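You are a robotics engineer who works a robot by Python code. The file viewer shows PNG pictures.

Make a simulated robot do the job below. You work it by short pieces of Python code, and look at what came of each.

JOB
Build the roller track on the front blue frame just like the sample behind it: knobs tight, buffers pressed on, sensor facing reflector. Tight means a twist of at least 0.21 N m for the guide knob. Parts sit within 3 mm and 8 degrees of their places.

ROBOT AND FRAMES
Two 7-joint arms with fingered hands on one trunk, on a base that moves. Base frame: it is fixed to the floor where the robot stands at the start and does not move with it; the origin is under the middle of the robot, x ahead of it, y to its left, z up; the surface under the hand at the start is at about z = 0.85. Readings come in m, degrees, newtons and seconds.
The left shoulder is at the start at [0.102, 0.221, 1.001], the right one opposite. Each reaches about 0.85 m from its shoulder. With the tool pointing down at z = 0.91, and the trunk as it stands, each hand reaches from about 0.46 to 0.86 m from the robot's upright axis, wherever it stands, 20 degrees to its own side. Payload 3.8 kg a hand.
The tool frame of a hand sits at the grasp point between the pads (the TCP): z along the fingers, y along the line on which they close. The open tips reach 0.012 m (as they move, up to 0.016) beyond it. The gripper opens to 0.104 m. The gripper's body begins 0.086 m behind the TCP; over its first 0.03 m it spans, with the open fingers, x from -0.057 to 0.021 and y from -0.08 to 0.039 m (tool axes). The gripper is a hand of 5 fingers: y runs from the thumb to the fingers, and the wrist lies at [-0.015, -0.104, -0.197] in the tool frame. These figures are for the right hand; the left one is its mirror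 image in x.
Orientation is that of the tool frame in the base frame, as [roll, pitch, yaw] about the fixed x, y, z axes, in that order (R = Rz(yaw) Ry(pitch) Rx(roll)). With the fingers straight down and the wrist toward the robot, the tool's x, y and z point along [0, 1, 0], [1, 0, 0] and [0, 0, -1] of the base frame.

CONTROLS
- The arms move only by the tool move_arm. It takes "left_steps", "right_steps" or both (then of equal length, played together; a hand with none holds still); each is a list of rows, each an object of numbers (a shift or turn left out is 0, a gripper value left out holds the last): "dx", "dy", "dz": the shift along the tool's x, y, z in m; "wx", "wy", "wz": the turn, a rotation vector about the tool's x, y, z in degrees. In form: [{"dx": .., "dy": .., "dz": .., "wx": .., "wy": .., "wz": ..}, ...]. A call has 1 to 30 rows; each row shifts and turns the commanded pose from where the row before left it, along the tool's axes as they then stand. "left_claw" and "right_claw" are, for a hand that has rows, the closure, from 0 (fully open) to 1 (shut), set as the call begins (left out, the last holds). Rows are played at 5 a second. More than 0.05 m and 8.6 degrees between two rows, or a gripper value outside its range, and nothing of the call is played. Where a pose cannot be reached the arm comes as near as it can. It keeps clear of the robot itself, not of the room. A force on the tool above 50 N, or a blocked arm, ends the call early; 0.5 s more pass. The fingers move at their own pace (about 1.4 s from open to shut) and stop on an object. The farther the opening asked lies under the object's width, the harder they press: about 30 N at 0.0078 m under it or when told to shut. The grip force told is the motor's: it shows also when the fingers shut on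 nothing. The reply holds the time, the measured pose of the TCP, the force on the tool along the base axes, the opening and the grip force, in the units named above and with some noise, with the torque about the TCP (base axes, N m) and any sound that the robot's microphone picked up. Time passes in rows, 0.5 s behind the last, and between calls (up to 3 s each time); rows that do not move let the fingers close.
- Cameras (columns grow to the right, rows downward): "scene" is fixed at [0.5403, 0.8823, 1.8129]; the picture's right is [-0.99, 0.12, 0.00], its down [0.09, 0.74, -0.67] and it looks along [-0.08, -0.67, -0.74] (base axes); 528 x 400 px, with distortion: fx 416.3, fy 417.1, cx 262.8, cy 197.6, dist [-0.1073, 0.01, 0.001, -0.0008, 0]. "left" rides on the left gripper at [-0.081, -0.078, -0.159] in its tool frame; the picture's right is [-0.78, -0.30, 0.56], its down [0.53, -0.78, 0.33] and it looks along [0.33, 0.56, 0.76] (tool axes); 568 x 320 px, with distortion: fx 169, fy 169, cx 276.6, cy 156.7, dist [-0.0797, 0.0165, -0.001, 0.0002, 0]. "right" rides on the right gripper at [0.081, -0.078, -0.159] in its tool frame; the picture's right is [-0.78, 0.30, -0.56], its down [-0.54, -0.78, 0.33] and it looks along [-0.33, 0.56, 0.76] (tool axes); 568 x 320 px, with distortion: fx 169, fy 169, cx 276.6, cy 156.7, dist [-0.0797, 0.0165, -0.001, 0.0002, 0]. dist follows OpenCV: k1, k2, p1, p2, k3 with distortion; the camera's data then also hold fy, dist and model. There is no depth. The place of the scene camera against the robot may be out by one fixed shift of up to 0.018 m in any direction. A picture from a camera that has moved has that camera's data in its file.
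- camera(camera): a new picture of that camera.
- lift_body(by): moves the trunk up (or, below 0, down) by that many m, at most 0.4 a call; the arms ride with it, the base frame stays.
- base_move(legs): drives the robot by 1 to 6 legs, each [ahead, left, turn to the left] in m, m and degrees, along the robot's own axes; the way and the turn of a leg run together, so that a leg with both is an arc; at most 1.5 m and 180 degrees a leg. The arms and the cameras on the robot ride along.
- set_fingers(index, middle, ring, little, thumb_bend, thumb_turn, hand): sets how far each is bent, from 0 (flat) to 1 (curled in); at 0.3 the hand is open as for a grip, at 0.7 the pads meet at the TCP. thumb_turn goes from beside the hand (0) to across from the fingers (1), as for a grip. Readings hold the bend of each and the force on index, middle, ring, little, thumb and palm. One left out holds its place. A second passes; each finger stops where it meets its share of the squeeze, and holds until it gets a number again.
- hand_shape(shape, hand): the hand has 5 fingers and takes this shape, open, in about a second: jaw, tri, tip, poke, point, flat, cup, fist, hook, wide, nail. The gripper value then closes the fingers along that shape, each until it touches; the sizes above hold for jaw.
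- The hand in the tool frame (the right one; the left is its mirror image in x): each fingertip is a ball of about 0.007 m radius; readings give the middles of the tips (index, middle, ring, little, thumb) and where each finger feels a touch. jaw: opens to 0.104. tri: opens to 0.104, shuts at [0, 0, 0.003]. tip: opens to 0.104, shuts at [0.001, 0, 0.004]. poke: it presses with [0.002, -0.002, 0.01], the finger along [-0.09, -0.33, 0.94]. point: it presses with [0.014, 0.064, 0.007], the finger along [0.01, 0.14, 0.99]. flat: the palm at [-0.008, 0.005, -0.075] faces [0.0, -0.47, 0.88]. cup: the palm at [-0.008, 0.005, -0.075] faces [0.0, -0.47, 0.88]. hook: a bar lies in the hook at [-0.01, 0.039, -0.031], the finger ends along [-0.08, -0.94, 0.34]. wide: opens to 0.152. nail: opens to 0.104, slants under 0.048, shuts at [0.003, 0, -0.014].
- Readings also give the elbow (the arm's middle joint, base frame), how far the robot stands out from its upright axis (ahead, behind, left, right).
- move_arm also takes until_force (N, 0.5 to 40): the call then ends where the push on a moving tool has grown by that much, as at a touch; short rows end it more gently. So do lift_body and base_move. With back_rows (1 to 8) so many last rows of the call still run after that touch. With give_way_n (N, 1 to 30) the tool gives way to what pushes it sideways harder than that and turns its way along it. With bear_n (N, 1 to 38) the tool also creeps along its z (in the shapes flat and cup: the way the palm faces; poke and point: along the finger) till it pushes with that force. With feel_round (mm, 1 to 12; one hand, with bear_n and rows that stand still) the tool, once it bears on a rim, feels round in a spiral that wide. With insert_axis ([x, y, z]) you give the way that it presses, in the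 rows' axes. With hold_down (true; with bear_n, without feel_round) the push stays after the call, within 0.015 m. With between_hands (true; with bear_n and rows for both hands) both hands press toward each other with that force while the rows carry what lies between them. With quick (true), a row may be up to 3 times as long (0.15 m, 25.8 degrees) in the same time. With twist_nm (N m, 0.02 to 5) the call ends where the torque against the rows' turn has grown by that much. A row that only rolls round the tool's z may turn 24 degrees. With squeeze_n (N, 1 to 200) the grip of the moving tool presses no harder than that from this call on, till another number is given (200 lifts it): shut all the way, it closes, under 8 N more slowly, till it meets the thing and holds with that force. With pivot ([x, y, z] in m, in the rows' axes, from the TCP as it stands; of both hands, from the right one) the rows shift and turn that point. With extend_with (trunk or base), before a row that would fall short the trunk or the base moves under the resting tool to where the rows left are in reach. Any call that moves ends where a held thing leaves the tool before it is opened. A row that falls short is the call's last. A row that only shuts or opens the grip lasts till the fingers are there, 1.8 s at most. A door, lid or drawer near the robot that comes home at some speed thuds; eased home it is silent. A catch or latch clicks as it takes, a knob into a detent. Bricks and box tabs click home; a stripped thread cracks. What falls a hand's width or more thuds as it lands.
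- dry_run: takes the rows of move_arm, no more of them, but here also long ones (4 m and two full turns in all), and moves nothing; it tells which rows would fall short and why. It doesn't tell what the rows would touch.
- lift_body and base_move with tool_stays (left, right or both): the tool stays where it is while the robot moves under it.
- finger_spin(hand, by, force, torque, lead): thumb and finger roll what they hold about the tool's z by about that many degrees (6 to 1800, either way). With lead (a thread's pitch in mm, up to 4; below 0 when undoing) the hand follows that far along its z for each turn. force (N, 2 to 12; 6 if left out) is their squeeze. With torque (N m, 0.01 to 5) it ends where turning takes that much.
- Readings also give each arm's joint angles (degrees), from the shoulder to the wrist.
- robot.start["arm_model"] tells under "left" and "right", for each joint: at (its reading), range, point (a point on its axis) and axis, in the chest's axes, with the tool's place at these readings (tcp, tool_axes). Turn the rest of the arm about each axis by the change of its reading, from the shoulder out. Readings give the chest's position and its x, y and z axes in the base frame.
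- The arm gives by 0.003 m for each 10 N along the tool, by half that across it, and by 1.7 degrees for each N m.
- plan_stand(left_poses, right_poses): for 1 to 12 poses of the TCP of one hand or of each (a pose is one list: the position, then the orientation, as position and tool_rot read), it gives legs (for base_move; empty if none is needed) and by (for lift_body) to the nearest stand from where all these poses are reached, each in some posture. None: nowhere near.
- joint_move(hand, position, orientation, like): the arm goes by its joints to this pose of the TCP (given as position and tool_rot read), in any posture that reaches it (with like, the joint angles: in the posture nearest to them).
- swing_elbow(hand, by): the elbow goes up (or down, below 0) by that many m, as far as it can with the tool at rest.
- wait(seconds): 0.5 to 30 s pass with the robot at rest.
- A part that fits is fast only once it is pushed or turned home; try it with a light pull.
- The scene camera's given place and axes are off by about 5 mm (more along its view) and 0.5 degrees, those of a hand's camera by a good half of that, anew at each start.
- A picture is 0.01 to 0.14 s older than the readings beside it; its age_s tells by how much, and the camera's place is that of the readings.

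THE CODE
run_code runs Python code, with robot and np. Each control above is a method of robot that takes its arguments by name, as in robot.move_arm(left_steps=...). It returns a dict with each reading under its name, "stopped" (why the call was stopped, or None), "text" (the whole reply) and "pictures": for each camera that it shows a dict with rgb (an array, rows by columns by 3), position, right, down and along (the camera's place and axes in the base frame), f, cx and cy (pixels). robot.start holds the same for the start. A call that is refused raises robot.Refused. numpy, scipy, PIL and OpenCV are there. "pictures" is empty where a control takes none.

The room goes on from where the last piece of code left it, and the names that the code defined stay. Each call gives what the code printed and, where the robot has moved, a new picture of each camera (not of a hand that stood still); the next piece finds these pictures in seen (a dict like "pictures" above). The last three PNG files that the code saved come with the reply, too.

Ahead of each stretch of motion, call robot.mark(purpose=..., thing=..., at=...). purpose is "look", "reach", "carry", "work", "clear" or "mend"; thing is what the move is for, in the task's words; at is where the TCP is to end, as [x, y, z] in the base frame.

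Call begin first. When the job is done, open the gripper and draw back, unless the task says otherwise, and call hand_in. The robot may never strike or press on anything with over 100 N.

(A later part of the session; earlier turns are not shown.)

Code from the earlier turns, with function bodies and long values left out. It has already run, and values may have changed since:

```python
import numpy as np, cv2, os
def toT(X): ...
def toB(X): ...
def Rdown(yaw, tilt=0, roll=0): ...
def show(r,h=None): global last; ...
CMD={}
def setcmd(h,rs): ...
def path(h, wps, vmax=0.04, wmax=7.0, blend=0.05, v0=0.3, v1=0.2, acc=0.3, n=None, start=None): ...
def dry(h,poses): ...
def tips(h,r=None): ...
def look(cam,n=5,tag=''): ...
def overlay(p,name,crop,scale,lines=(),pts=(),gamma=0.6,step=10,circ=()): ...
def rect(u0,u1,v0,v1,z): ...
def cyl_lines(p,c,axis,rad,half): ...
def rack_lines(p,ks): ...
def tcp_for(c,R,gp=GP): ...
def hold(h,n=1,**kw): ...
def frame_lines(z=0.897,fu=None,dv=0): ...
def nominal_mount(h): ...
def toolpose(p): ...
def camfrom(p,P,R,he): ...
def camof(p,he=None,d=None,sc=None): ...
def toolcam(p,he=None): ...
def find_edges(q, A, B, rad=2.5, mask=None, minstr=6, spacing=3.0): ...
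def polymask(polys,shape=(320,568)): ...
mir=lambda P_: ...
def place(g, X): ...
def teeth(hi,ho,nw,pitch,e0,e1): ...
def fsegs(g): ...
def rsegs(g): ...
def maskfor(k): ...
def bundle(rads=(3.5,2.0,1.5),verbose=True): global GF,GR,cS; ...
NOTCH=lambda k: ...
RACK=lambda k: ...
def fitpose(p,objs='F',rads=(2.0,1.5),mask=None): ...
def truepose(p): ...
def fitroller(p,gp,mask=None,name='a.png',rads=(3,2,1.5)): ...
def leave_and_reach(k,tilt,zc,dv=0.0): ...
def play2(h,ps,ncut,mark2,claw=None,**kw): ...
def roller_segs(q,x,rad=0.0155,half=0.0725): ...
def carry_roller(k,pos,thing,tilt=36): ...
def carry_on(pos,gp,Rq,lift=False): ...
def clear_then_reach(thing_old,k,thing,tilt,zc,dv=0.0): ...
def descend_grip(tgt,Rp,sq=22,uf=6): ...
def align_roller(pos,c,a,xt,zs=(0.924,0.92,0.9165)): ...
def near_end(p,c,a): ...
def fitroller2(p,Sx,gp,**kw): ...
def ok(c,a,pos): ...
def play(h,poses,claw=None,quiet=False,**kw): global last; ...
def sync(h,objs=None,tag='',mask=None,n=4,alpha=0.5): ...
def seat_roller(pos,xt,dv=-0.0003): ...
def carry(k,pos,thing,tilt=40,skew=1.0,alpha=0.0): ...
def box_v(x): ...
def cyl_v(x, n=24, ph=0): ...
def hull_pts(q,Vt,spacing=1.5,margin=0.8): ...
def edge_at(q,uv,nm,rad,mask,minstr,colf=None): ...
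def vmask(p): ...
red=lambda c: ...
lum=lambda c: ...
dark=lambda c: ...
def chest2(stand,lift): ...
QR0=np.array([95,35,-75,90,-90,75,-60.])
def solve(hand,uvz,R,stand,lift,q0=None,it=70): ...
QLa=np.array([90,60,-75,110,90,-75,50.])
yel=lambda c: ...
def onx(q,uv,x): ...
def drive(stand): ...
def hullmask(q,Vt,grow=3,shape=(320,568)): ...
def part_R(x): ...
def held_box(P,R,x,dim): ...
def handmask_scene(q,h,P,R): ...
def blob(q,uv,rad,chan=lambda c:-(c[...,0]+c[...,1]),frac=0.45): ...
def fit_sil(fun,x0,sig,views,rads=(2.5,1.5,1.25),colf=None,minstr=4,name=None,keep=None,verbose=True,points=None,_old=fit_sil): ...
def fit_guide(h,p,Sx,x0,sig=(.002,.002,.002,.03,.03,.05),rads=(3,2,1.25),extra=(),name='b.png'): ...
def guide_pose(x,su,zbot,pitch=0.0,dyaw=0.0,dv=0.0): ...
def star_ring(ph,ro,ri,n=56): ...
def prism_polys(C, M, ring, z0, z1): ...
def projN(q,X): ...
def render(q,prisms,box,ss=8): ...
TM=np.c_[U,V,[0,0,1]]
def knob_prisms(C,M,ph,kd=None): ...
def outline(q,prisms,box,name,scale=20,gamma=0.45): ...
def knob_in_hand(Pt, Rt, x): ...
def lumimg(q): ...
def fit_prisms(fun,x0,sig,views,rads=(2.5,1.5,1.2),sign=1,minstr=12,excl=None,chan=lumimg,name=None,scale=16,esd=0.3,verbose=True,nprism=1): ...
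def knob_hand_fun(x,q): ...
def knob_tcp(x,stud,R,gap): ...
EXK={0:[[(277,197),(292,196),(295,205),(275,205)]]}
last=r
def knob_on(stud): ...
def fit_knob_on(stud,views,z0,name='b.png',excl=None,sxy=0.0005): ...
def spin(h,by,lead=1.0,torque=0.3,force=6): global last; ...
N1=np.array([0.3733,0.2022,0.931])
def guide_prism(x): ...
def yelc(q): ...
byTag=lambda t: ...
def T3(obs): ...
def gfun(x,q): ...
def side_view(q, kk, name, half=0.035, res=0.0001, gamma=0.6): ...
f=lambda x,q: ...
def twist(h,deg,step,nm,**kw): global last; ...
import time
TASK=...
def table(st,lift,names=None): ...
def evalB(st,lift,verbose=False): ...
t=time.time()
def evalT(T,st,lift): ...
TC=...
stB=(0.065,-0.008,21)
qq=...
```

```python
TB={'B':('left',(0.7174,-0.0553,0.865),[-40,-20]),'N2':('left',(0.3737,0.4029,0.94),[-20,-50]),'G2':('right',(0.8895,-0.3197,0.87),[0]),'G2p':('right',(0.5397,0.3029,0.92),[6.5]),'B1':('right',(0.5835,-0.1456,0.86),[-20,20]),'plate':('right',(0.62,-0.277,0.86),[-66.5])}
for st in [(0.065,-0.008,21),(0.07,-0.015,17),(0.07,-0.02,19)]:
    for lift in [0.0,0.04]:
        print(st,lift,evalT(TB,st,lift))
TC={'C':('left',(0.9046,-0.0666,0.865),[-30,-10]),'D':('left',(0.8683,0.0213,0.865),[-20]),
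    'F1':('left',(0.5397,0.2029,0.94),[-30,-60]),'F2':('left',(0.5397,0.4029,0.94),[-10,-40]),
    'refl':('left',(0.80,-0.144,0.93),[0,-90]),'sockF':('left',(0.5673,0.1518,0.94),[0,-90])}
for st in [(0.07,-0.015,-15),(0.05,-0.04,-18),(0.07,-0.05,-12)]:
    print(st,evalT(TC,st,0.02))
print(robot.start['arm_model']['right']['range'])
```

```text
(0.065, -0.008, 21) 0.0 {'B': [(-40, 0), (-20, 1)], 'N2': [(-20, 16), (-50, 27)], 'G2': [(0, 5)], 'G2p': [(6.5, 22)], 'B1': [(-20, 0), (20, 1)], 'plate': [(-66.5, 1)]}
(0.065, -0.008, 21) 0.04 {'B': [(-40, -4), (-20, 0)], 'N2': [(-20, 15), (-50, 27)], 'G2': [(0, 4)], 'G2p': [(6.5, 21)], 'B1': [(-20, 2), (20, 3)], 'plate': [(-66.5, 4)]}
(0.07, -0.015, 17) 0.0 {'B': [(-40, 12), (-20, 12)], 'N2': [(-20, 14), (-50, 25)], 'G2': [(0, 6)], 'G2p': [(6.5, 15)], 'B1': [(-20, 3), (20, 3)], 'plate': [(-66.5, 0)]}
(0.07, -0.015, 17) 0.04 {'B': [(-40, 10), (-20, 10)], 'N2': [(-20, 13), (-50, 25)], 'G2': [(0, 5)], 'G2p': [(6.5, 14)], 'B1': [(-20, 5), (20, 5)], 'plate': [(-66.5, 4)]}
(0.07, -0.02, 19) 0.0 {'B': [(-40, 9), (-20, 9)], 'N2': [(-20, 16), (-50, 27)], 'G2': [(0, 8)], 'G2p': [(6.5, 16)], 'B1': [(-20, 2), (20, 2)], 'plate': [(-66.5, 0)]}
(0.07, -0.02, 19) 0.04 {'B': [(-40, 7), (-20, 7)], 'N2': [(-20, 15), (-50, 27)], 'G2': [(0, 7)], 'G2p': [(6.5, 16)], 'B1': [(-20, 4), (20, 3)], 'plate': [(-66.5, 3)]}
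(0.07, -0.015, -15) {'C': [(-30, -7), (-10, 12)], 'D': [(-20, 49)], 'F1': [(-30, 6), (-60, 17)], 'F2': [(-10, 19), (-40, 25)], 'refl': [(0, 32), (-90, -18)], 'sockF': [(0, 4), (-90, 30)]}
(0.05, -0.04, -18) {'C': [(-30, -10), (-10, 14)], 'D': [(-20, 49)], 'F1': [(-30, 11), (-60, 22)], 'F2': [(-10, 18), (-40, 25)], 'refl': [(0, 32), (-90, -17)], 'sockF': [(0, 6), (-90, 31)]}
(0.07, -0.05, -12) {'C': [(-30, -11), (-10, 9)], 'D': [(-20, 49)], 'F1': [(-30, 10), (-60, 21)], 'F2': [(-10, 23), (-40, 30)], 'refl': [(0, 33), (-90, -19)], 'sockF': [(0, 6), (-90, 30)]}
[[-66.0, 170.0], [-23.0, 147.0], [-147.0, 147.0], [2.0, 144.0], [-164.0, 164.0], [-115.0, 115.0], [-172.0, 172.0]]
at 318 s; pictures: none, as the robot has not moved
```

```python
TB={'B':('left',(0.7174,-0.0553,0.865),[-40,-20]),'N2':('left',(0.3737,0.4029,0.94),[-20,-50]),'B1':('right',(0.5835,-0.1456,0.86),[-20,0,20]),'B2':('right',(0.7805,0.024,0.86),[0,15]),
 'pin1':('right',(0.6858,-0.2631,0.87),[-20,0]),'pin2':('right',(0.6126,-0.2953,0.87),[-20,0]),'plate':('right',(0.62,-0.277,0.86),[-66.5]),'Lplate':('left',(0.475,0.103,0.93),[-90])}
for st in [(0.07,-0.015,16),(0.07,-0.015,14)]:
    for lift in [0.13,0.08]:
        print(st,lift,evalT(TB,st,lift))
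st=(0.07,-0.015,16)
for lift in [0.13,0.08]:
  for P in [(0.58,0.0,1.05),(0.60,0.0,1.0),(0.55,0.0,1.1),(0.6,0.05,1.08)]:
    for (yr,tr,tl) in [(0,-45,45),(0,-55,35),(-15,-50,40),(15,-50,40)]:
        a=solve('right',P,Rdown(yr,tr),st,lift,QR0); b=solve('left',np.array(P)+[0.02,0.045,0.02],Rdown(yr,tl),st,lift,QLa)
        print(lift,P,(yr,tr,tl),a[1],a[0].astype(int).tolist(),a[2][1],'|',b[1],b[0].astype(int).tolist())
```

```text
(0.07, -0.015, 16) 0.13 {'B': [(-40, -4), (-20, 2)], 'N2': [(-20, 17), (-50, 29)], 'B1': [(-20, 17), (0, 15), (20, 16)], 'B2': [(0, 42), (15, 43)], 'pin1': [(-20, 30), (0, 37)], 'pin2': [(-20, 20), (0, 22)], 'plate': [(-66.5, 17)], 'Lplate': [(-90, 40)]}
(0.07, -0.015, 16) 0.08 {'B': [(-40, 8), (-20, 9)], 'N2': [(-20, 14), (-50, 26)], 'B1': [(-20, 10), (0, 8), (20, 9)], 'B2': [(0, 44), (15, 45)], 'pin1': [(-20, 30), (0, 30)], 'pin2': [(-20, 14), (0, 16)], 'plate': [(-66.5, 10)], 'Lplate': [(-90, 36)]}
(0.07, -0.015, 14) 0.13 {'B': [(-40, 3), (-20, 7)], 'N2': [(-20, 16), (-50, 28)], 'B1': [(-20, 18), (0, 16), (20, 18)], 'B2': [(0, 42), (15, 42)], 'pin1': [(-20, 31), (0, 38)], 'pin2': [(-20, 22), (0, 23)], 'plate': [(-66.5, 17)], 'Lplate': [(-90, 39)]}
(0.07, -0.015, 14) 0.08 {'B': [(-40, 13), (-20, 13)], 'N2': [(-20, 12), (-50, 24)], 'B1': [(-20, 11), (0, 9), (20, 11)], 'B2': [(0, 44), (15, 44)], 'pin1': [(-20, 31), (0, 32)], 'pin2': [(-20, 16), (0, 17)], 'plate': [(-66.5, 10)], 'Lplate': [(-90, 34)]}
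0.13 (0.58, 0.0, 1.05) (0, -45, 45) 5.4 [140, 29, -134, 139, -150, 98, -49] -0.27 | -55.7 [112, -23, -79, 2, 88, -109, 16]
0.13 (0.58, 0.0, 1.05) (0, -55, 35) 0.9 [149, 7, -146, 138, -145, 99, -27] -0.18 | 12.3 [111, -11, -84, 37, 94, -101, 32]
0.13 (0.58, 0.0, 1.05) (-15, -50, 40) 9.7 [146, 5, -137, 129, -125, 103, -32] -0.16 | -5.3 [111, -23, -80, 15, 89, -105, 8]
0.13 (0.58, 0.0, 1.05) (15, -50, 40) -9.8 [150, 28, -147, 144, -164, 86, -42] -0.28 | 8.5 [110, -15, -82, 27, 93, -105, 42]
0.13 (0.6, 0.0, 1.0) (0, -45, 45) 4.7 [137, 21, -142, 133, -153, 95, -39] -0.23 | -61.4 [106, -23, -81, 2, 87, -104, 15]
0.13 (0.6, 0.0, 1.0) (0, -55, 35) 0.0 [134, 12, -147, 132, -157, 105, -31] -0.19 | 7.0 [105, -16, -81, 27, 86, -97, 27]
0.13 (0.6, 0.0, 1.0) (-15, -50, 40) 4.5 [137, 2, -142, 124, -130, 103, -28] -0.14 | -73.2 [107, -23, -79, 2, 83, -100, 1]
0.13 (0.6, 0.0, 1.0) (15, -50, 40) -22.3 [140, 22, -147, 137, -164, 90, -39] -0.24 | -19.5 [106, -23, -77, 8, 83, -101, 32]
0.13 (0.55, 0.0, 1.1) (0, -45, 45) 1.0 [144, 33, -124, 143, -142, 101, -56] -0.3 | -2.2 [116, -23, -78, 12, 92, -114, 22]
0.13 (0.55, 0.0, 1.1) (0, -55, 35) 0.1 [153, 17, -136, 144, -142, 103, -38] -0.23 | 11.6 [117, -5, -86, 46, 101, -103, 38]
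0.13 (0.55, 0.0, 1.1) (-15, -50, 40) 9.5 [153, 10, -130, 134, -120, 106, -38] -0.19 | 5.9 [116, -15, -84, 29, 99, -109, 16]
0.13 (0.55, 0.0, 1.1) (15, -50, 40) -29.5 [134, 46, -123, 144, -164, 91, -68] -0.35 | 7.8 [117, -7, -86, 41, 103, -107, 50]
0.13 (0.6, 0.05, 1.08) (0, -45, 45) 15.7 [139, 23, -127, 128, -143, 95, -54] -0.24 | -30.6 [112, -11, -80, 25, 92, -109, 22]
0.13 (0.6, 0.05, 1.08) (0, -55, 35) 9.7 [145, 10, -137, 129, -144, 98, -39] -0.18 | 4.0 [114, -19, -77, 11, 85, -104, 15]
0.13 (0.6, 0.05, 1.08) (-15, -50, 40) 12.6 [143, 4, -132, 118, -125, 102, -42] -0.15 | -22.5 [113, -16, -79, 17, 87, -108, 4]
0.13 (0.6, 0.05, 1.08) (15, -50, 40) 0.0 [142, 31, -136, 136, -164, 84, -53] -0.29 | -11.1 [114, -22, -77, 2, 85, -107, 25]
0.08 (0.58, 0.0, 1.05) (0, -45, 45) 1.5 [144, 39, -120, 143, -146, 101, -62] -0.31 | -54.4 [122, -23, -77, 2, 90, -114, 17]
0.08 (0.58, 0.0, 1.05) (0, -55, 35) 0.3 [154, 25, -134, 144, -148, 104, -46] -0.26 | 9.7 [122, -10, -83, 37, 99, -105, 34]
0.08 (0.58, 0.0, 1.05) (-15, -50, 40) 7.6 [155, 15, -129, 133, -124, 107, -42] -0.21 | -4.2 [122, -23, -79, 15, 92, -110, 9]
0.08 (0.58, 0.0, 1.05) (15, -50, 40) -26.2 [140, 49, -123, 144, -164, 87, -71] -0.36 | 5.5 [121, -13, -83, 29, 99, -110, 44]
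0.08 (0.6, 0.0, 1.0) (0, -45, 45) 4.4 [142, 33, -131, 140, -152, 99, -54] -0.29 | -60.3 [117, -23, -79, 2, 88, -109, 16]
0.08 (0.6, 0.0, 1.0) (0, -55, 35) 2.1 [153, 12, -145, 139, -148, 101, -31] -0.2 | 10.3 [116, -13, -83, 34, 93, -102, 31]
0.08 (0.6, 0.0, 1.0) (-15, -50, 40) 10.3 [150, 9, -136, 130, -127, 105, -35] -0.17 | -73.2 [118, -23, -75, 2, 83, -106, 2]
0.08 (0.6, 0.0, 1.0) (15, -50, 40) -10.7 [155, 30, -147, 144, -164, 85, -44] -0.29 | 5.4 [115, -18, -80, 22, 92, -106, 40]
0.08 (0.55, 0.0, 1.1) (0, -45, 45) 0.0 [148, 40, -110, 144, -135, 105, -68] -0.32 | -4.4 [132, -23, -120, 13, 140, -115, 21]
0.08 (0.55, 0.0, 1.1) (0, -55, 35) -10.9 [154, 30, -120, 144, -140, 108, -57] -0.28 | 6.5 [128, -7, -84, 43, 105, -108, 38]
0.08 (0.55, 0.0, 1.1) (-15, -50, 40) 4.0 [159, 20, -120, 136, -119, 111, -50] -0.23 | 0.2 [127, -18, -81, 24, 101, -115, 15]
0.08 (0.55, 0.0, 1.1) (15, -50, 40) -36.4 [133, 51, -100, 144, -150, 93, -84] -0.36 | 2.6 [127, -8, -84, 38, 107, -112, 50]
0.08 (0.6, 0.05, 1.08) (0, -45, 45) 12.9 [145, 30, -116, 131, -139, 98, -64] -0.27 | -28.3 [125, -23, -84, 2, 96, -115, 12]
0.08 (0.6, 0.05, 1.08) (0, -55, 35) 11.0 [151, 21, -127, 133, -144, 101, -52] -0.23 | 4.0 [124, -19, -76, 11, 87, -110, 16]
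0.08 (0.6, 0.05, 1.08) (-15, -50, 40) 9.4 [153, 11, -124, 122, -123, 106, -50] -0.18 | -25.6 [125, -23, -78, 2, 88, -112, -3]
0.08 (0.6, 0.05, 1.08) (15, -50, 40) 3.0 [135, 46, -113, 139, -161, 87, -75] -0.34 | -11.1 [125, -22, -76, 2, 87, -113, 26]
at 318 s; pictures: none, as the robot has not moved
```

```python
st=(0.07,-0.015,15); lift=0.10
def Rt_(R): return TM.T@R
def hand_pair(P,yaw,tilt,roll=0,sep=0.048):
    Rr=Rdown(yaw,tilt,roll)
    Rl=np.c_[Rr[:,0],Rr[:,2],-Rr[:,1]]
    Pl=np.array(P)+toT(Rr@np.array([sep,0.022,0.006]))
    return Rr,Pl,Rl
Rr,Pl,Rl=hand_pair((0.6,0,1.05),0,-45); print(np.round(Rl-Rdown(0,45),3))
rng=np.random.default_rng(0); res=[]
t=time.time()
while time.time()-t<50:
    P=np.array([rng.uniform(0.48,0.68),rng.uniform(-0.05,0.25),rng.uniform(1.0,1.2)]); yaw=rng.uniform(-50,60); tilt=rng.uniform(-70,-25); roll=rng.uniform(-20,20)
    Rr,Pl,Rl=hand_pair(P,yaw,tilt,roll)
    a=solve('right',P,Rr,st,lift,np.array([135,25,-120,115,-135,90,-60.]),it=40)
    if a[1]<12: continue
    b=solve('left',Pl,Rl,st,lift,np.array([110,10,-85,60,90,-95,30.]),it=40)
    res.append((min(a[1],b[1]),np.round(P,3).tolist(),round(yaw),round(tilt),round(roll),a[1],a[0].astype(int).tolist(),b[1],b[0].astype(int).tolist()))
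res.sort(key=lambda x:-x[0]); print(len(res))
for x in res[:14]: print(x)
```

```text
[[ 0.  0.  0.]
 [ 0.  0.  0.]
 [ 0.  0. -0.]]
225
(14.2, [0.648, 0.006, 1.064], 58, -67, -6, 14.2, [26, 56, -19, 124, -150, 5, -151], 14.3, [122, 0, -89, 57, 94, -101, 94])
(13.7, [0.545, 0.128, 1.041], 1, -59, 9, 13.7, [150, -8, -131, 127, -138, 101, -27], 14.7, [120, 22, -90, 77, 99, -100, 47])
(13.4, [0.62, 0.119, 1.093], 57, -33, -20, 22.2, [125, 46, -102, 121, -142, 49, -118], 13.4, [109, 22, -74, 56, 110, -102, 69])
(12.9, [0.5, 0.219, 1.118], 31, -63, -18, 12.9, [154, -10, -118, 118, -140, 98, -52], 14.3, [123, 47, -81, 91, 103, -101, 49])
(12.8, [0.612, 0.132, 1.006], 5, -55, -6, 12.8, [139, -6, -134, 112, -139, 98, -42], 16.3, [110, 8, -84, 45, 94, -99, 22])
(12.6, [0.617, 0.127, 1.132], 0, -65, -8, 12.6, [150, -4, -129, 109, -135, 102, -52], 13.0, [122, 3, -79, 33, 93, -102, 12])
(12.4, [0.504, 0.173, 1.022], 38, -40, -10, 12.4, [139, 13, -118, 132, -150, 81, -63], 14.1, [109, 42, -84, 86, 111, -101, 64])
(12.3, [0.573, 0.172, 1.159], 21, -66, -10, 16.3, [153, 2, -124, 119, -148, 94, -53], 12.3, [127, 25, -84, 64, 100, -103, 40])
(12.1, [0.568, 0.094, 1.11], 25, -52, -19, 12.1, [149, 19, -121, 132, -146, 94, -66], 12.6, [118, 17, -81, 60, 106, -102, 44])
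(12.0, [0.623, 0.148, 1.07], 9, -57, -9, 17.7, [143, -1, -129, 111, -142, 94, -52], 12.0, [116, 4, -81, 32, 93, -103, 17])
(11.7, [0.526, 0.149, 1.021], 19, -44, -6, 16.2, [144, 4, -122, 128, -139, 91, -50], 11.7, [113, 28, -88, 73, 108, -103, 48])
(10.6, [0.593, 0.04, 1.027], 54, -61, 12, 18.4, [35, 66, -35, 126, -143, -3, -144], 10.6, [123, 9, -94, 72, 106, -104, 111])
(10.6, [0.526, 0.182, 1.152], 23, -68, -2, 12.6, [156, 2, -123, 127, -151, 95, -45], 10.6, [131, 35, -87, 83, 102, -104, 56])
(10.5, [0.559, 0.223, 1.112], 14, -61, 1, 16.6, [148, -6, -123, 112, -144, 92, -47], 10.5, [125, 30, -89, 68, 99, -105, 38])
at 318 s; pictures: none, as the robot has not moved
```

```python
robot.mark(purpose='clear',thing='guide knob A',at=[float(a) for a in toB(np.array([0.42,0.17,1.01]))])
P0,R0=CMD['left']; t0=toT(P0)
r=play('left',[(toB(np.array([0.3725,0.2018,t0[2]+0.0005])),R0),(toB(np.array([0.3735,0.2016,t0[2]+0.001])),R0)],claw=0.58)
ps=path('left',[((0.3735,0.2016,0.985),None),((0.42,0.17,1.01),Rdown(-45))],blend=0.03,v1=0.4)
r=play('left',ps)
p=sync('left',None,'kAdone',n=6,alpha=0.0); q=camof(p)
xs=fit_knob_on(N1,[q],0.922,sxy=0.001)
robot.mark(purpose='reach',thing='guide knob B',at=[float(a) for a in toB(np.array([0.7174,-0.0553,0.866]))])
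r=drive((0.07,-0.015,15))
print(last['robot x, y, heading'],last['stopped'],last['stands out'])
show(last,'left'); show(last,'right')
```

```text
t 319.2 stopped: None
left uvz [0.374  0.2008 0.9382] F [-2.  -0.1  1.2] T [ 0.03 -0.01 -0.01] w 0.0288 gf 0.0 ff [0.0, 0.1, 0.0, 0.0, 1.2, 0.0] q [43.7, 88.9, -37.8, 119.5, 111.5, -59.4, -41.3] elb [0.047 0.442 1.142]
 rows 2 err mm [ 0.5 -0.8  1. ] deg [-0.1  -0.27 -0.3 ]
left_touch: [-, -, -, -, [-0.0049, -0.016, 0.0029]]
t 321.1 stopped: None
left uvz [0.4205 0.1684 1.0112] F [ 1.1 -0.4  0. ] T [ 0.   -0.02  0.04] w 0.0433 gf 0.0 ff [0.0, 0.0, 0.0, 0.0, 0.1, 0.1] q [55.9, 75.0, -33.5, 119.2, 92.8, -71.5, -6.3] elb [0.1   0.428 1.107]
 rows 7 err mm [ 0.5 -1.6  1.2] deg [-0.14  0.14 -0.4 ]
 true-cmd mm [ 1.3 -1.7  1.6] deg [-0.15  0.13 -0.37]
 n 50 rms px 0.14 x [ 0.0001 -0.0011  0.9234  0.1379] sd [0.0006 0.0004 0.0023 0.0254] grow 0.08
t 322.8 stopped: None
left uvz [0.4463 0.3351 1.0132] F [-0.1  0.1  0.1] T [ 0.01 -0.02 -0.02] w 0.0433 gf 0.1 ff [0.0, 0.1, 0.0, 0.0, 0.0, 0.1] q [55.8, 75.1, -33.5, 119.2, 92.8, -71.4, -6.4] elb [0.069 0.499 1.107]
right uvz [ 0.6053 -0.0836  1.3304] F [0.  0.  0.1] T [-0.   -0.05 -0.02] w 0.104 gf 0.1 ff [0.0, 0.1, 0.0, 0.1, 0.0, 0.0] q [127.8, 39.5, -63.5, 80.3, -99.7, 110.5, -142.2] elb [ 0.417 -0.324  1.284]
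stand [ 0.0728 -0.019 ] 15.2 [0.574, 0.367, 0.573, 0.465]
[0.0752, 0.0009, 30.5] None [0.574, 0.367, 0.573, 0.465]
t 322.8 stopped: None
left uvz [0.4463 0.3351 1.0132] F [-0.1  0.1  0.1] T [ 0.01 -0.02 -0.02] w 0.0433 gf 0.1 ff [0.0, 0.1, 0.0, 0.0, 0.0, 0.1] q [55.8, 75.1, -33.5, 119.2, 92.8, -71.4, -6.4] elb [0.069 0.499 1.107]
t 322.8 stopped: None
right uvz [ 0.6053 -0.0836  1.3304] F [0.  0.  0.1] T [-0.   -0.05 -0.02] w 0.104 gf 0.1 ff [0.0, 0.1, 0.0, 0.1, 0.0, 0.0] q [127.8, 39.5, -63.5, 80.3, -99.7, 110.5, -142.2] elb [ 0.417 -0.324  1.284]
at 323 s; pictures: scene, right, left, b.png
```

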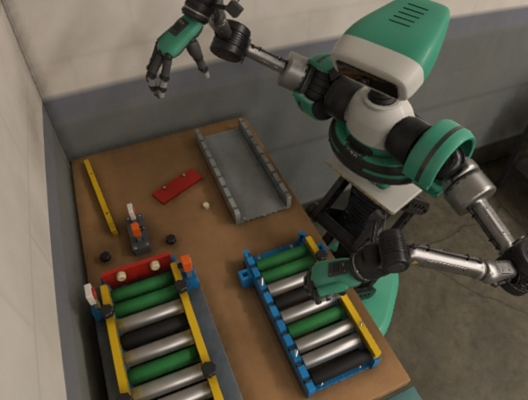

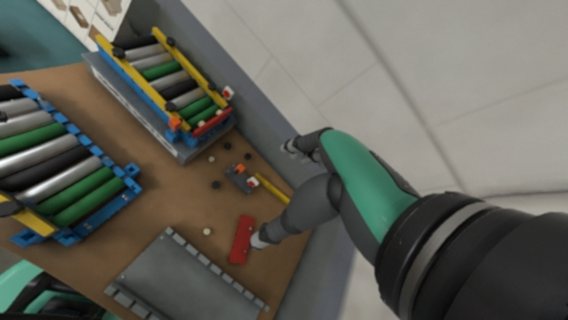

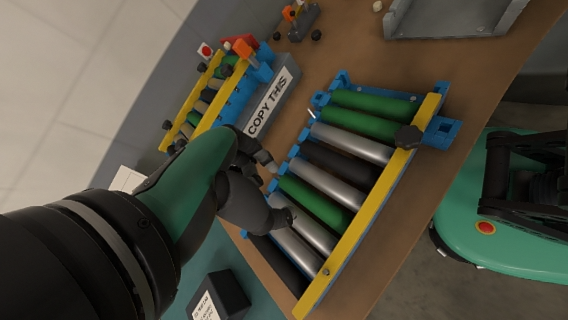

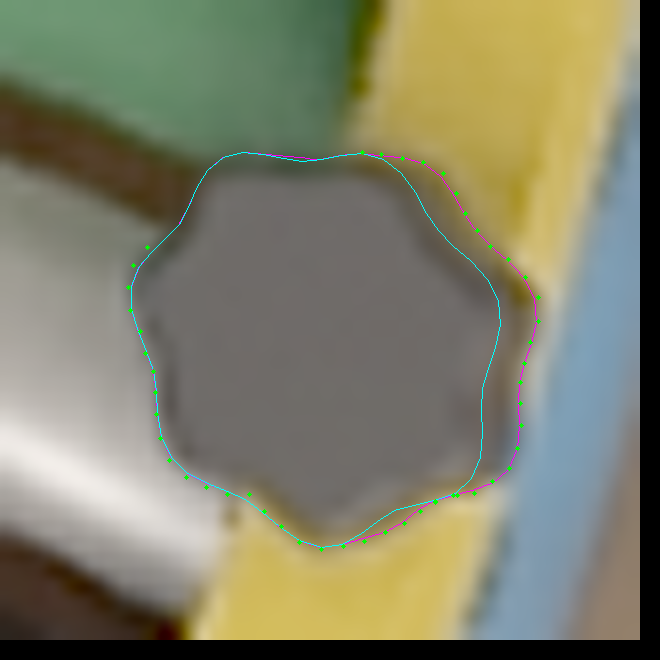

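```python
p=sync('left',None,'standB',n=8,alpha=1.0); q=camof(p)
xs=fit_knob_on(N1,[q],0.9228,sxy=0.003)
pR=sync('right',None,'R_standB',n=8,alpha=1.0)
KB=np.array([0.7174,-0.0553,0.8495])
t0=toT(CMD['left'][0])
ps=path('left',[((0.62,0.05,1.0),Rdown(-22)),((KB[0]-0.008,KB[1]+0.005,0.925),Rdown(-20))],blend=0.05,v1=0.15)
print(len(ps)); print(dry('left',ps+[(toB(np.array([KB[0],KB[1],0.866])),Rdown(-20))]))
```

```text
true-cmd mm [0.3 0.4 0. ] deg [ 0.02  0.01 -0.02]
 n 27 rms px 0.12 x [-0.0003  0.      0.9242  0.138 ] sd [0.0004 0.0012 0.0026 0.0318] grow 0.04
 true-cmd mm [-0.3 -1.1  1.3] deg [-0.05 -0.    0.04]
16
every row is in reach
left fingertips at the last pose, as now bent (base frame): [[0.737, 0.136, 0.86], [0.705, 0.148, 0.911], [0.703, 0.164, 0.92], [0.703, 0.175, 0.926], [0.678, 0.141, 0.861]]
at 323 s; pictures: scene, b.png
```

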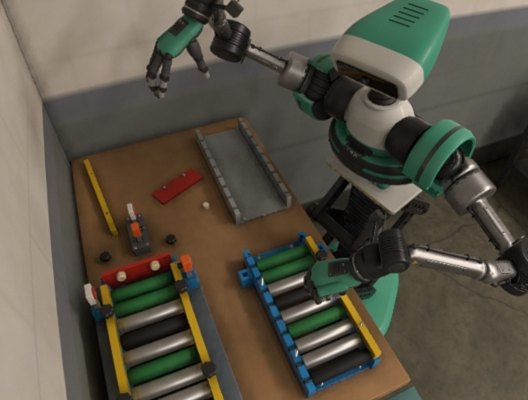

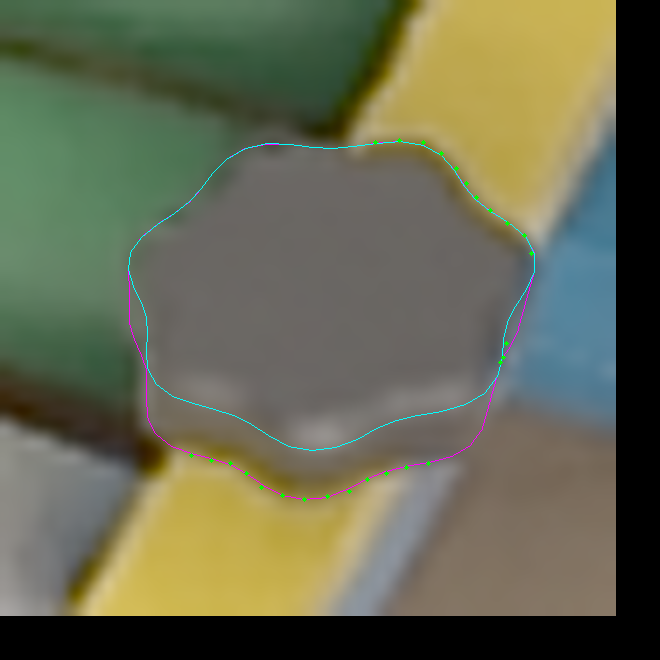

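```python
r=play('left',ps)
p=sync('left',None,'kB',n=8,alpha=0.6); q=camof(p)
xs=fit_knob_on(KB,[q],0.8495,sxy=0.004)
def fit_knob_table(K,views,name='b.png',excl=None):
    x=fit_knob_on(K,views[:1],0.8495,name=None,sxy=0.004,excl=excl)
    x=fit_prisms(knob_on(K),[0,0,0.8495,x[3]],[0.004,0.004,0.0001,0.3],views,name=name,excl=excl,rads=(3,2,1.2))
    return np.array([K[0]+x[0],K[1]+x[1],0.8495]),x[3]
KB,phB=fit_knob_table(KB,[q]); print(KB,np.degrees(phB))
```

```text
t 327.0 stopped: None
left uvz [ 0.712  -0.0486  0.9217] F [0.4 0.4 0.1] T [0.03 0.06 0.01] w 0.0433 gf 0.1 ff [0.0, 0.0, 0.1, 0.0, 0.0, 0.0] q [88.8, -13.0, -78.2, 43.7, 59.6, -58.7, 24.1] elb [0.352 0.193 1.11 ]
 rows 16 err mm [ 2.6  1.7 -3.3] deg [0.  0.  0.2]
 true-cmd mm [ 3.1  1.8 -2.9] deg [0.03 0.04 0.24]
 n 39 rms px 0.14 x [-0.0011 -0.0016  0.851   0.0467] sd [0.0013 0.0005 0.0027 0.0348] grow 0.06
 n 39 rms px 0.14 x [-0.0011 -0.0016  0.851   0.0467] sd [0.0013 0.0005 0.0027 0.0348] grow 0.06
 n 39 rms px 0.15 x [-0.0004 -0.0013  0.8495  0.0474] sd [0.0002 0.0002 0.0001 0.0352] grow 0.11
[ 0.717  -0.0566  0.8495] 2.7159047641349963
at 327 s; pictures: scene, left, b.png
```

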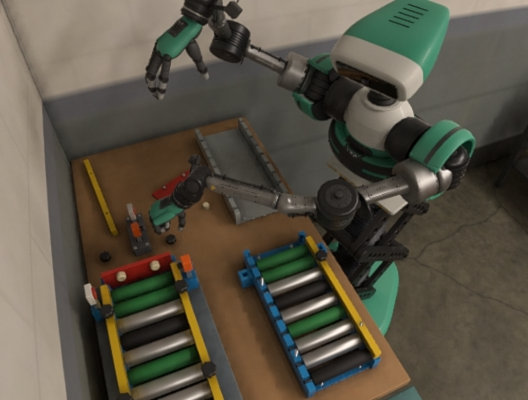

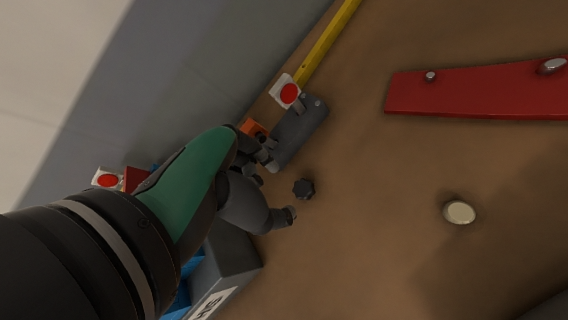

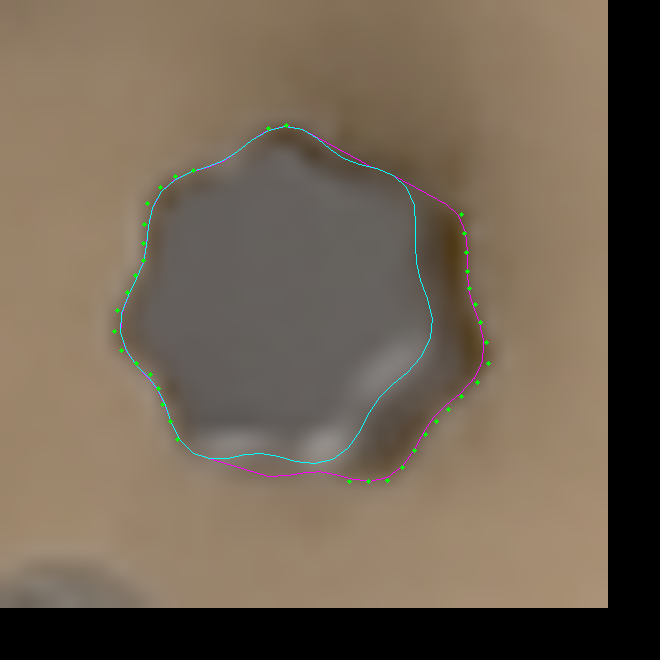

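```python
def knob_descend(K,yaw,z=0.8658,tag=''):
    Rk=Rdown(yaw)
    Pg=np.array([K[0],K[1],z])-toT(Rk@np.array([0.0002,-0.0005,0]))
    ps=path('left',[(Pg+[0,0,0.025],Rk),(Pg,Rk)],vmax=0.014,blend=0.012)
    r=play('left',ps,claw=0.58)
    p=sync('left',None,tag,n=8,alpha=0.0); q=camof(p); q['tp']=truepose(p)
    K2,ph=fit_knob_table(K,[q]); Pt,Rt=q['tp']
    print('knob head centre in tool',np.round(Rt.T@(toB(K2+[0,0,0.0135])-Pt),4), r['left_fingertips'][0], r['left_fingertips'][4])
    return q,K2,ph
q,K2,ph=knob_descend(KB,-20,tag='kBg')
```

```text
t 328.8 stopped: None
left uvz [ 0.7189 -0.0562  0.8651] F [-0.3 -0.8 -0.6] T [ 0.02 -0.01  0.  ] w 0.0433 gf 0.0 ff [0.1, 0.0, 0.1, 0.0, 0.1, 0.0] q [85.4, -18.8, -83.1, 32.5, 61.9, -50.7, 20.9] elb [0.344 0.161 1.092]
 rows 7 err mm [ 1.4  0.8 -0.7] deg [0.  0.  0.2]
 true-cmd mm [ 1.2  1.1 -0.9] deg [0.09 0.05 0.21]
 n 29 rms px 0.12 x [-0.0002  0.0015  0.8499  0.9614] sd [0.0012 0.0007 0.0019 0.0346] grow -0.0
 n 29 rms px 0.12 x [0.0001 0.0017 0.8495 0.9636] sd [0.0002 0.0002 0.0001 0.0346] grow 0.02
knob head centre in tool [ 0.0004 -0.0018  0.0019] [-0.0003, 0.0282, 0.0041] [0.0002, -0.0296, 0.004]
at 329 s; pictures: scene, left, b.png
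```

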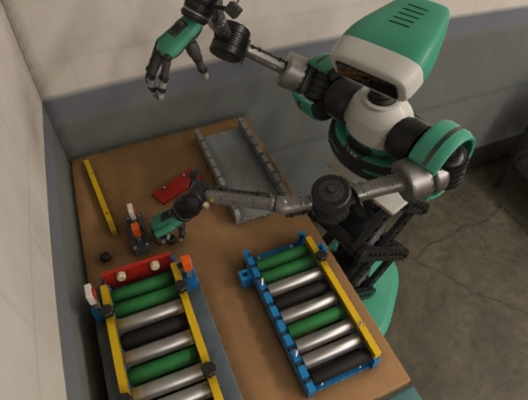

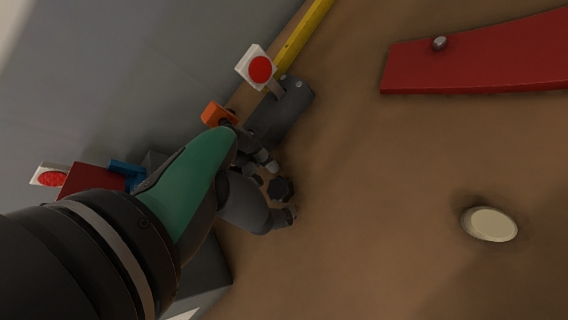

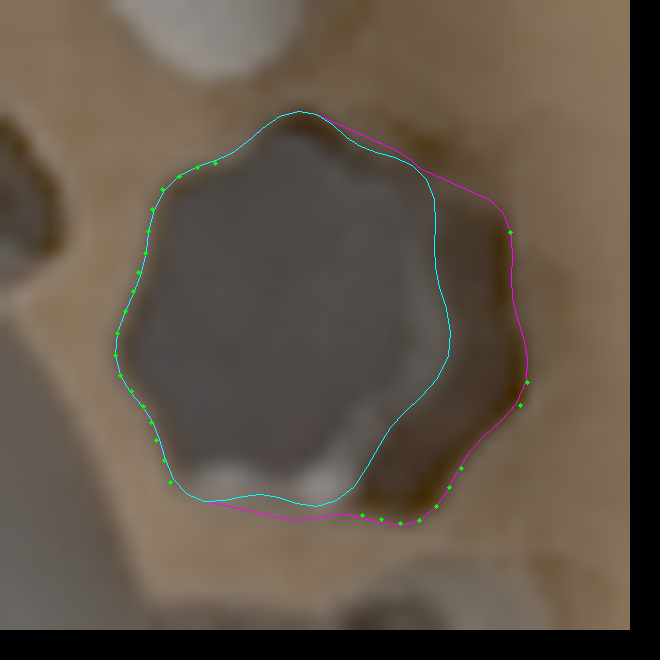

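```python
r=hold('left',1,claw=1.0,squeeze_n=8)
N2=np.array([0.3737,0.4023,0.931])
robot.mark(purpose='carry',thing='guide knob B',at=[float(a) for a in toB(N2+[0,0,0.01])])
xk=np.array([0.0003,0.0003,0.0152,0,0,ph+np.radians(20)])
Rn=Rdown(-20); Pn=knob_tcp(xk,N2,Rn,0.024)
t0=toT(CMD['left'][0])
ps=path('left',[(t0+[-0.003,0,0.05],None),((0.63,0.05,0.985),Rn),(Pn+[0.012,-0.016,0.012],Rn),(Pn,Rn)],blend=0.04,v0=0.2,v1=0.15)
print(len(ps)); dry('left',ps)
r=play('left',ps)
def knob_hover_check(stud,xk,tag,alpha=0.6):
    p=sync('left',None,tag,n=8,alpha=alpha); q=camof(p); q['tp']=truepose(p)
    x=fit_prisms(knob_hand_fun,xk,[0.001,0.001,0.001,0.04,0.06,0.15],[q],excl=EXK,name='b.png')
    pts=projN(q,np.array([toB(stud),toB(stud-[0,0,0.0094])])); print(np.round(pts,1))
    th=np.arange(16)*np.pi/8
    outline(q,[prism_polys(toB(stud),TM,0.0027*np.c_[np.cos(th),np.sin(th)],-0.0094,0)],(278,175,313,210),'a.png',scale=24,gamma=0.9)
    return q,x
q,xk2=knob_hover_check(N2,xk,'kBh')
```

```text
t 330.3 stopped: None
left uvz [ 0.7189 -0.056   0.8651] F [ 0.6  0.3 -0.8] T [-0.   -0.01 -0.02] w 0.0252 gf 3.5 ff [5.3, 0.1, 0.0, 0.0, 5.2, 0.0] q [85.4, -18.7, -83.1, 32.6, 61.8, -50.7, 21.0] elb [0.344 0.161 1.092]
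 rows 1 err mm [ 1.5  1.  -0.7] deg [0.  0.  0.2]
left_mean force: [-0.08, 0.01, 0.3] |left_touch: [[0.0011, 0.0129, 0.0029], -, -, -, [-0.0015, -0.0164, 0.0023]] |right_mean force: [-0.19, -0.14, 0.02]
19
t 334.6 stopped: None
left uvz [0.3747 0.404  0.9702] F [ 0.4 -0.   0.2] T [-0.01  0.    0.01] w 0.0249 gf 3.7 ff [3.0, 0.1, 0.0, 0.0, 2.8, 0.0] q [84.9, 101.9, -75.0, 127.0, 101.1, -54.1, -12.4] elb [-0.046  0.483  1.165]
 rows 19 err mm [ 1.4  1.8 -0. ] deg [-0.21  0.29 -0.1 ]
left_touch: [[-0.0005, 0.0139, 0.0027], -, -, -, [-0.0019, -0.016, 0.0025]]
 true-cmd mm [ 1.8  2.7 -0.3] deg [-0.14  0.26 -0.14]
 n 21 rms px 0.2 x [-0.0002  0.0002  0.0151 -0.0405 -0.01    1.4216] sd [0.0007 0.0007 0.0008 0.0434 0.0407 0.0442] grow 0.13
[[296.4 192.1]
 [299.6 193.2]]
at 335 s; pictures: scene, left, b.png, a.png
```

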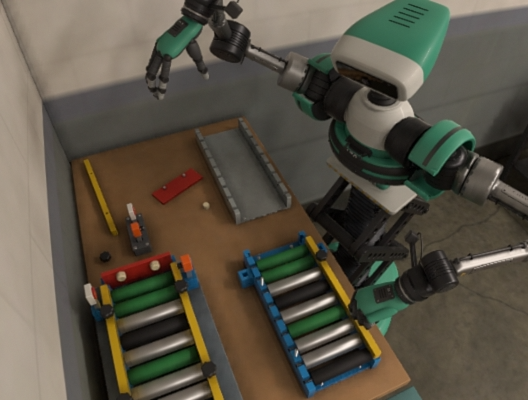

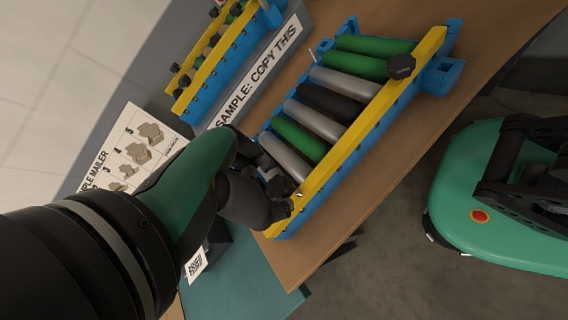

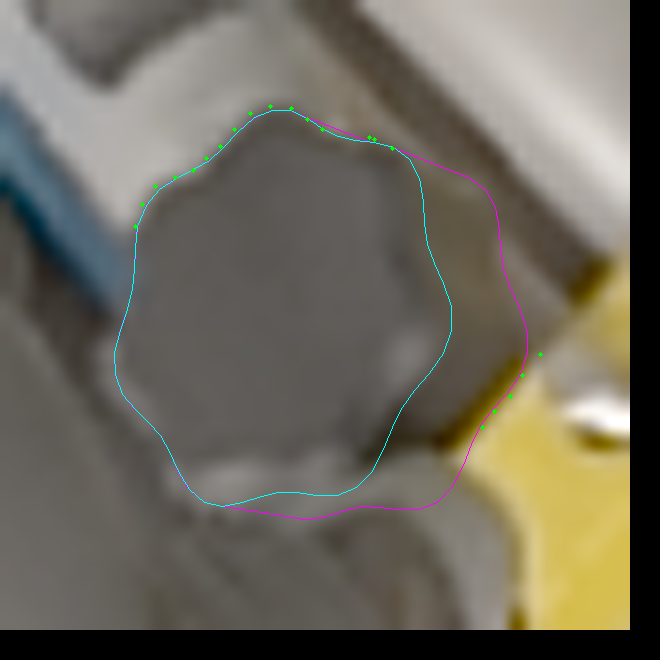

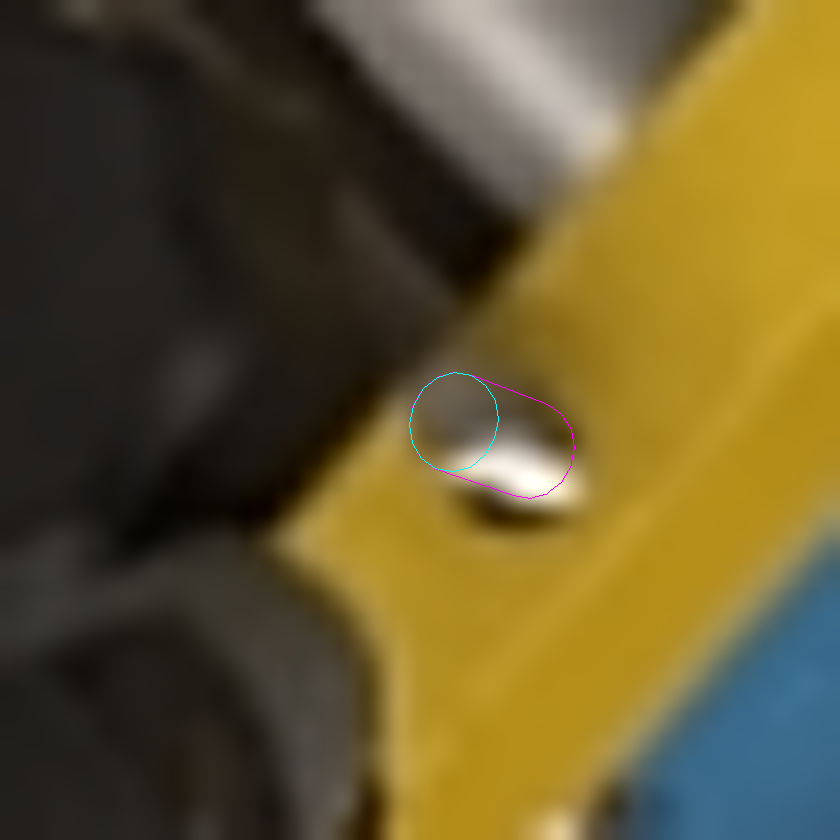

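```python
N2=np.array([0.3737,0.4027,0.931])
xk=np.array([-0.0006,-0.0003,0.015,-0.02,0,xk2[5]])
# the arm stands about 1 mm off the tracked command after the 0.6 sync: take that out too
Pt,Rt=q['tp']; off=toT(Pt)-toT(CMD['left'][0]); print(off)
Pn=knob_tcp(xk,N2,Rn,0.0)-off*0.6
ps=[(toB(Pn+[0,0,g]),Rn) for g in [0.018,0.012,0.007,0.003,0.0,-0.002,-0.004,-0.0055,-0.007,-0.0085]]
r=play('left',ps,until_force=2.0)
def knob_contact_check(stud,xk,tag):
    p=sync('left',None,tag,n=8,alpha=0.0); q=camof(p); q['tp']=truepose(p)
    x=fit_prisms(knob_hand_fun,xk,[0.001,0.001,0.001,0.04,0.06,0.15],[q],excl=EXK,name='b.png')
    C,M=knob_in_hand(*q['tp'],x); print('bottom - stud top mm',np.round((toT(C)-stud)*1000,1), toT(M[:,2]))
    return q,x
q,xk3=knob_contact_check(N2,xk,'kBc')
```

```text
[ 0.0007  0.0011 -0.0001]
t 337.3 stopped: stopped in row 10 (left hand): the force on the tool changed by as much as was asked; the commanded pose now lies on the row's line, as far along as the tool got
left uvz [0.374  0.4008 0.9397] F [ 1.1 -0.2  0.5] T [ 0.03 -0.05  0.01] w 0.0243 gf 4.8 ff [4.6, 0.0, 0.1, 0.0, 4.2, 0.0] q [81.9, 102.0, -77.8, 127.6, 98.2, -49.1, -12.6] elb [-0.045  0.483  1.164]
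 rows 10 err mm [ 0.3 -1.7  0. ] deg [-0.21  0.29 -0.1 ]
left_touch: [[-0.0002, 0.0144, 0.0045], -, -, -, [-0.0006, -0.0153, 0.0011]]
 true-cmd mm [ 0.2 -0.8  0.8] deg [-0.18  0.22 -0.17]
 n 46 rms px 0.22 x [-0.0003  0.0006  0.0143 -0.0251 -0.0144  1.3869] sd [0.0006 0.0006 0.001  0.0308 0.0332 0.0314] grow 0.03
bottom - stud top mm [ 0.7 -1.5 -4.8] [-0.0148  0.0254  0.9996]
at 337 s; pictures: scene, left, b.png
```

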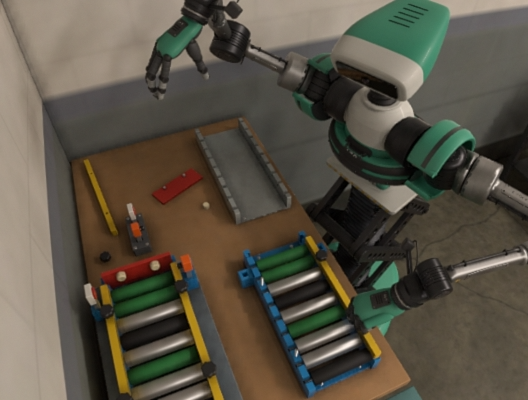

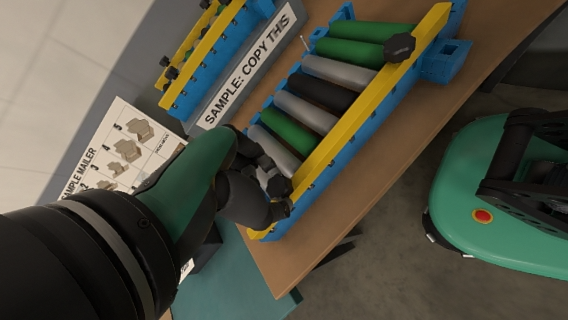

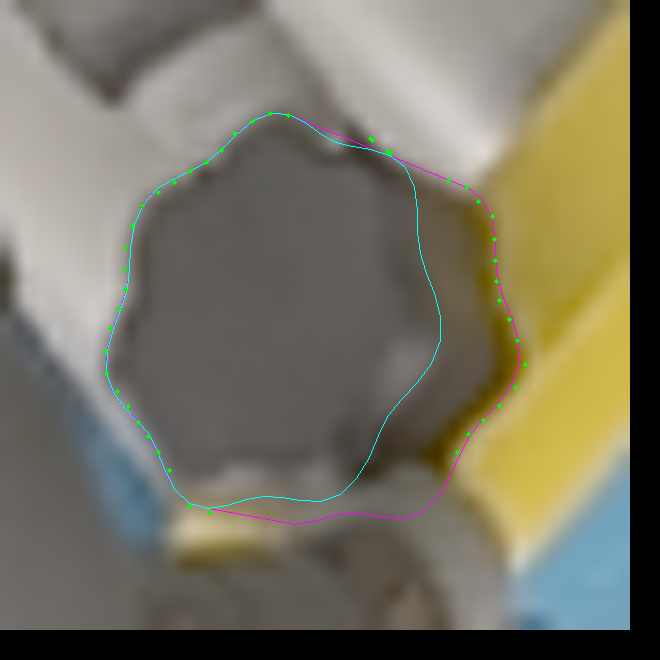

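```python
robot.mark(purpose='work',thing='guide knob B',at=[float(a) for a in toB(N2+[0,0,0.006])])
r=hold('left',2,bear_n=2.5)
def spin(h,by,lead=1.0,force=6,**kw):
    global last
    r=robot.finger_spin(hand=h,by=by,force=force,lead=lead,**kw); last=r
    show(r,h); print({k:v for k,v in r.items() if not k.startswith(('left','right','chest','text','pictures','stands','robot x','trunk'))}, r[h+'_tool_rot'])
    setcmd(h,[r]); return r
r=spin('left',1000,lead=1.0)
p=sync('left',None,'kBs1',n=10,alpha=0.0)
q=camof(p); q['tp']=truepose(p); print(toT(q['tp'][0]))
xs=fit_knob_on(N2,[q],0.9235)
```

```text
t 338.2 stopped: None
left uvz [0.3738 0.4013 0.94  ] F [ 2.  -1.5  2.1] T [-0.02 -0.04 -0.01] w 0.0255 gf 7.5 ff [7.5, 0.0, 0.0, 0.0, 5.4, 0.0] q [81.8, 102.1, -77.8, 127.6, 98.2, -48.9, -12.7] elb [-0.045  0.48   1.166]
 rows 2 err mm [ 0.1 -1.2  0. ] deg [-0.12  0.26 -0.1 ]
left_mean force: [1.04, -0.85, 1.36] |left_touch: [[0.0005, 0.0145, 0.0042], -, -, -, [-0.0008, -0.0155, 0.0015]] |right_mean force: [0.15, -0.12, -0.05]
t 389.8 stopped: None
left uvz [0.3748 0.4013 0.9375] F [ 0.1 -0.7 -1. ] T [0.01 0.02 0.02] w 0.033 gf 0.0 ff [0.1, 0.1, 0.1, 0.1, 0.0, 0.0] q [81.5, 102.2, -78.3, 127.6, 98.1, -47.9, -13.0] elb [-0.043  0.483  1.165]
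{'stopped': None, 'clock': 389.8, 'fingers rolled': 999.0, 'strokes': 26} [179.7, 0.1, 85.0]
 true-cmd mm [-0.1  0.4 -0.8] deg [ 0.   -0.    0.08]
[0.3747 0.4018 0.9367]
 n 57 rms px 0.23 x [ 0.0002 -0.0016  0.9231  0.2072] sd [0.0005 0.0003 0.0008 0.0253] grow -0.01
at 390 s; pictures: scene, left, b.png
```

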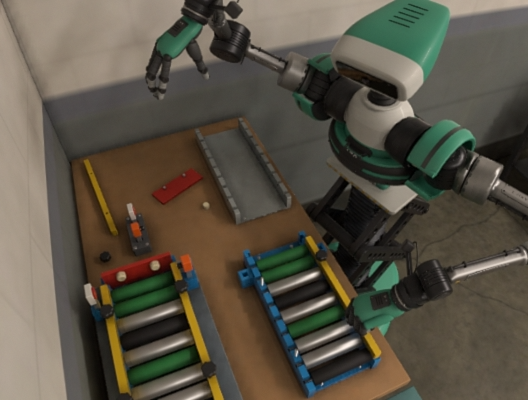

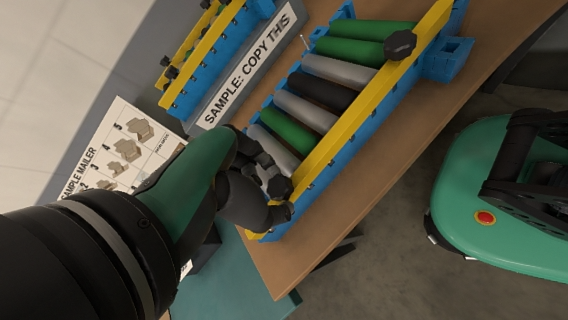

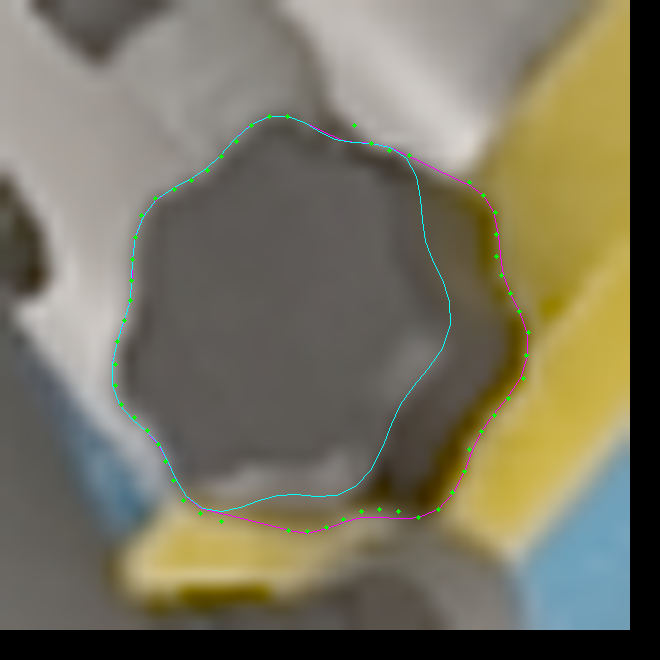

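```python
r=hold('left',1,claw=1.0,squeeze_n=25)
print(r['left_tool_rot'])
r=twist('left',72,4,0.29)
print(r['left_ft_torque'])
```

```text
t 391.4 stopped: None
left uvz [0.3732 0.4013 0.9355] F [ 1.   0.1 -1.7] T [-0.03 -0.07  0.  ] w 0.0189 gf 25.1 ff [25.3, 0.0, 0.0, 0.0, 24.1, 0.0] q [81.4, 102.5, -78.4, 127.8, 98.1, -47.6, -13.1] elb [-0.05   0.483  1.166]
 rows 1 err mm [-1.6  0.  -2. ] deg [-0.13 -0.06  0.2 ]
left_mean force: [0.1, -0.07, -0.18] |left_touch: [[0.0, 0.0141, 0.0032], -, -, -, [0.0002, -0.0142, 0.0006]] |right_mean force: [0.02, 0.03, 0.04]
[179.6, 0.2, 85.2]
t 395.2 stopped: None
left uvz [0.3734 0.401  0.9353] F [-4.  -3.4 -0.7] T [-0.11  0.02  0.05] w 0.019 gf 24.6 ff [26.3, 0.0, 0.1, 0.1, 23.3, 0.0] q [81.8, 79.7, -74.9, 99.9, 124.5, -88.0, -88.2] elb [0.062 0.506 1.135]
[179.6, -0.3, 13.4] [[0.0, 0.014, 0.003], None, None, None, [-0.0002, -0.0149, 0.0003]] None
[-0.11, -0.01, 0.05]
at 395 s; pictures: scene, left
```

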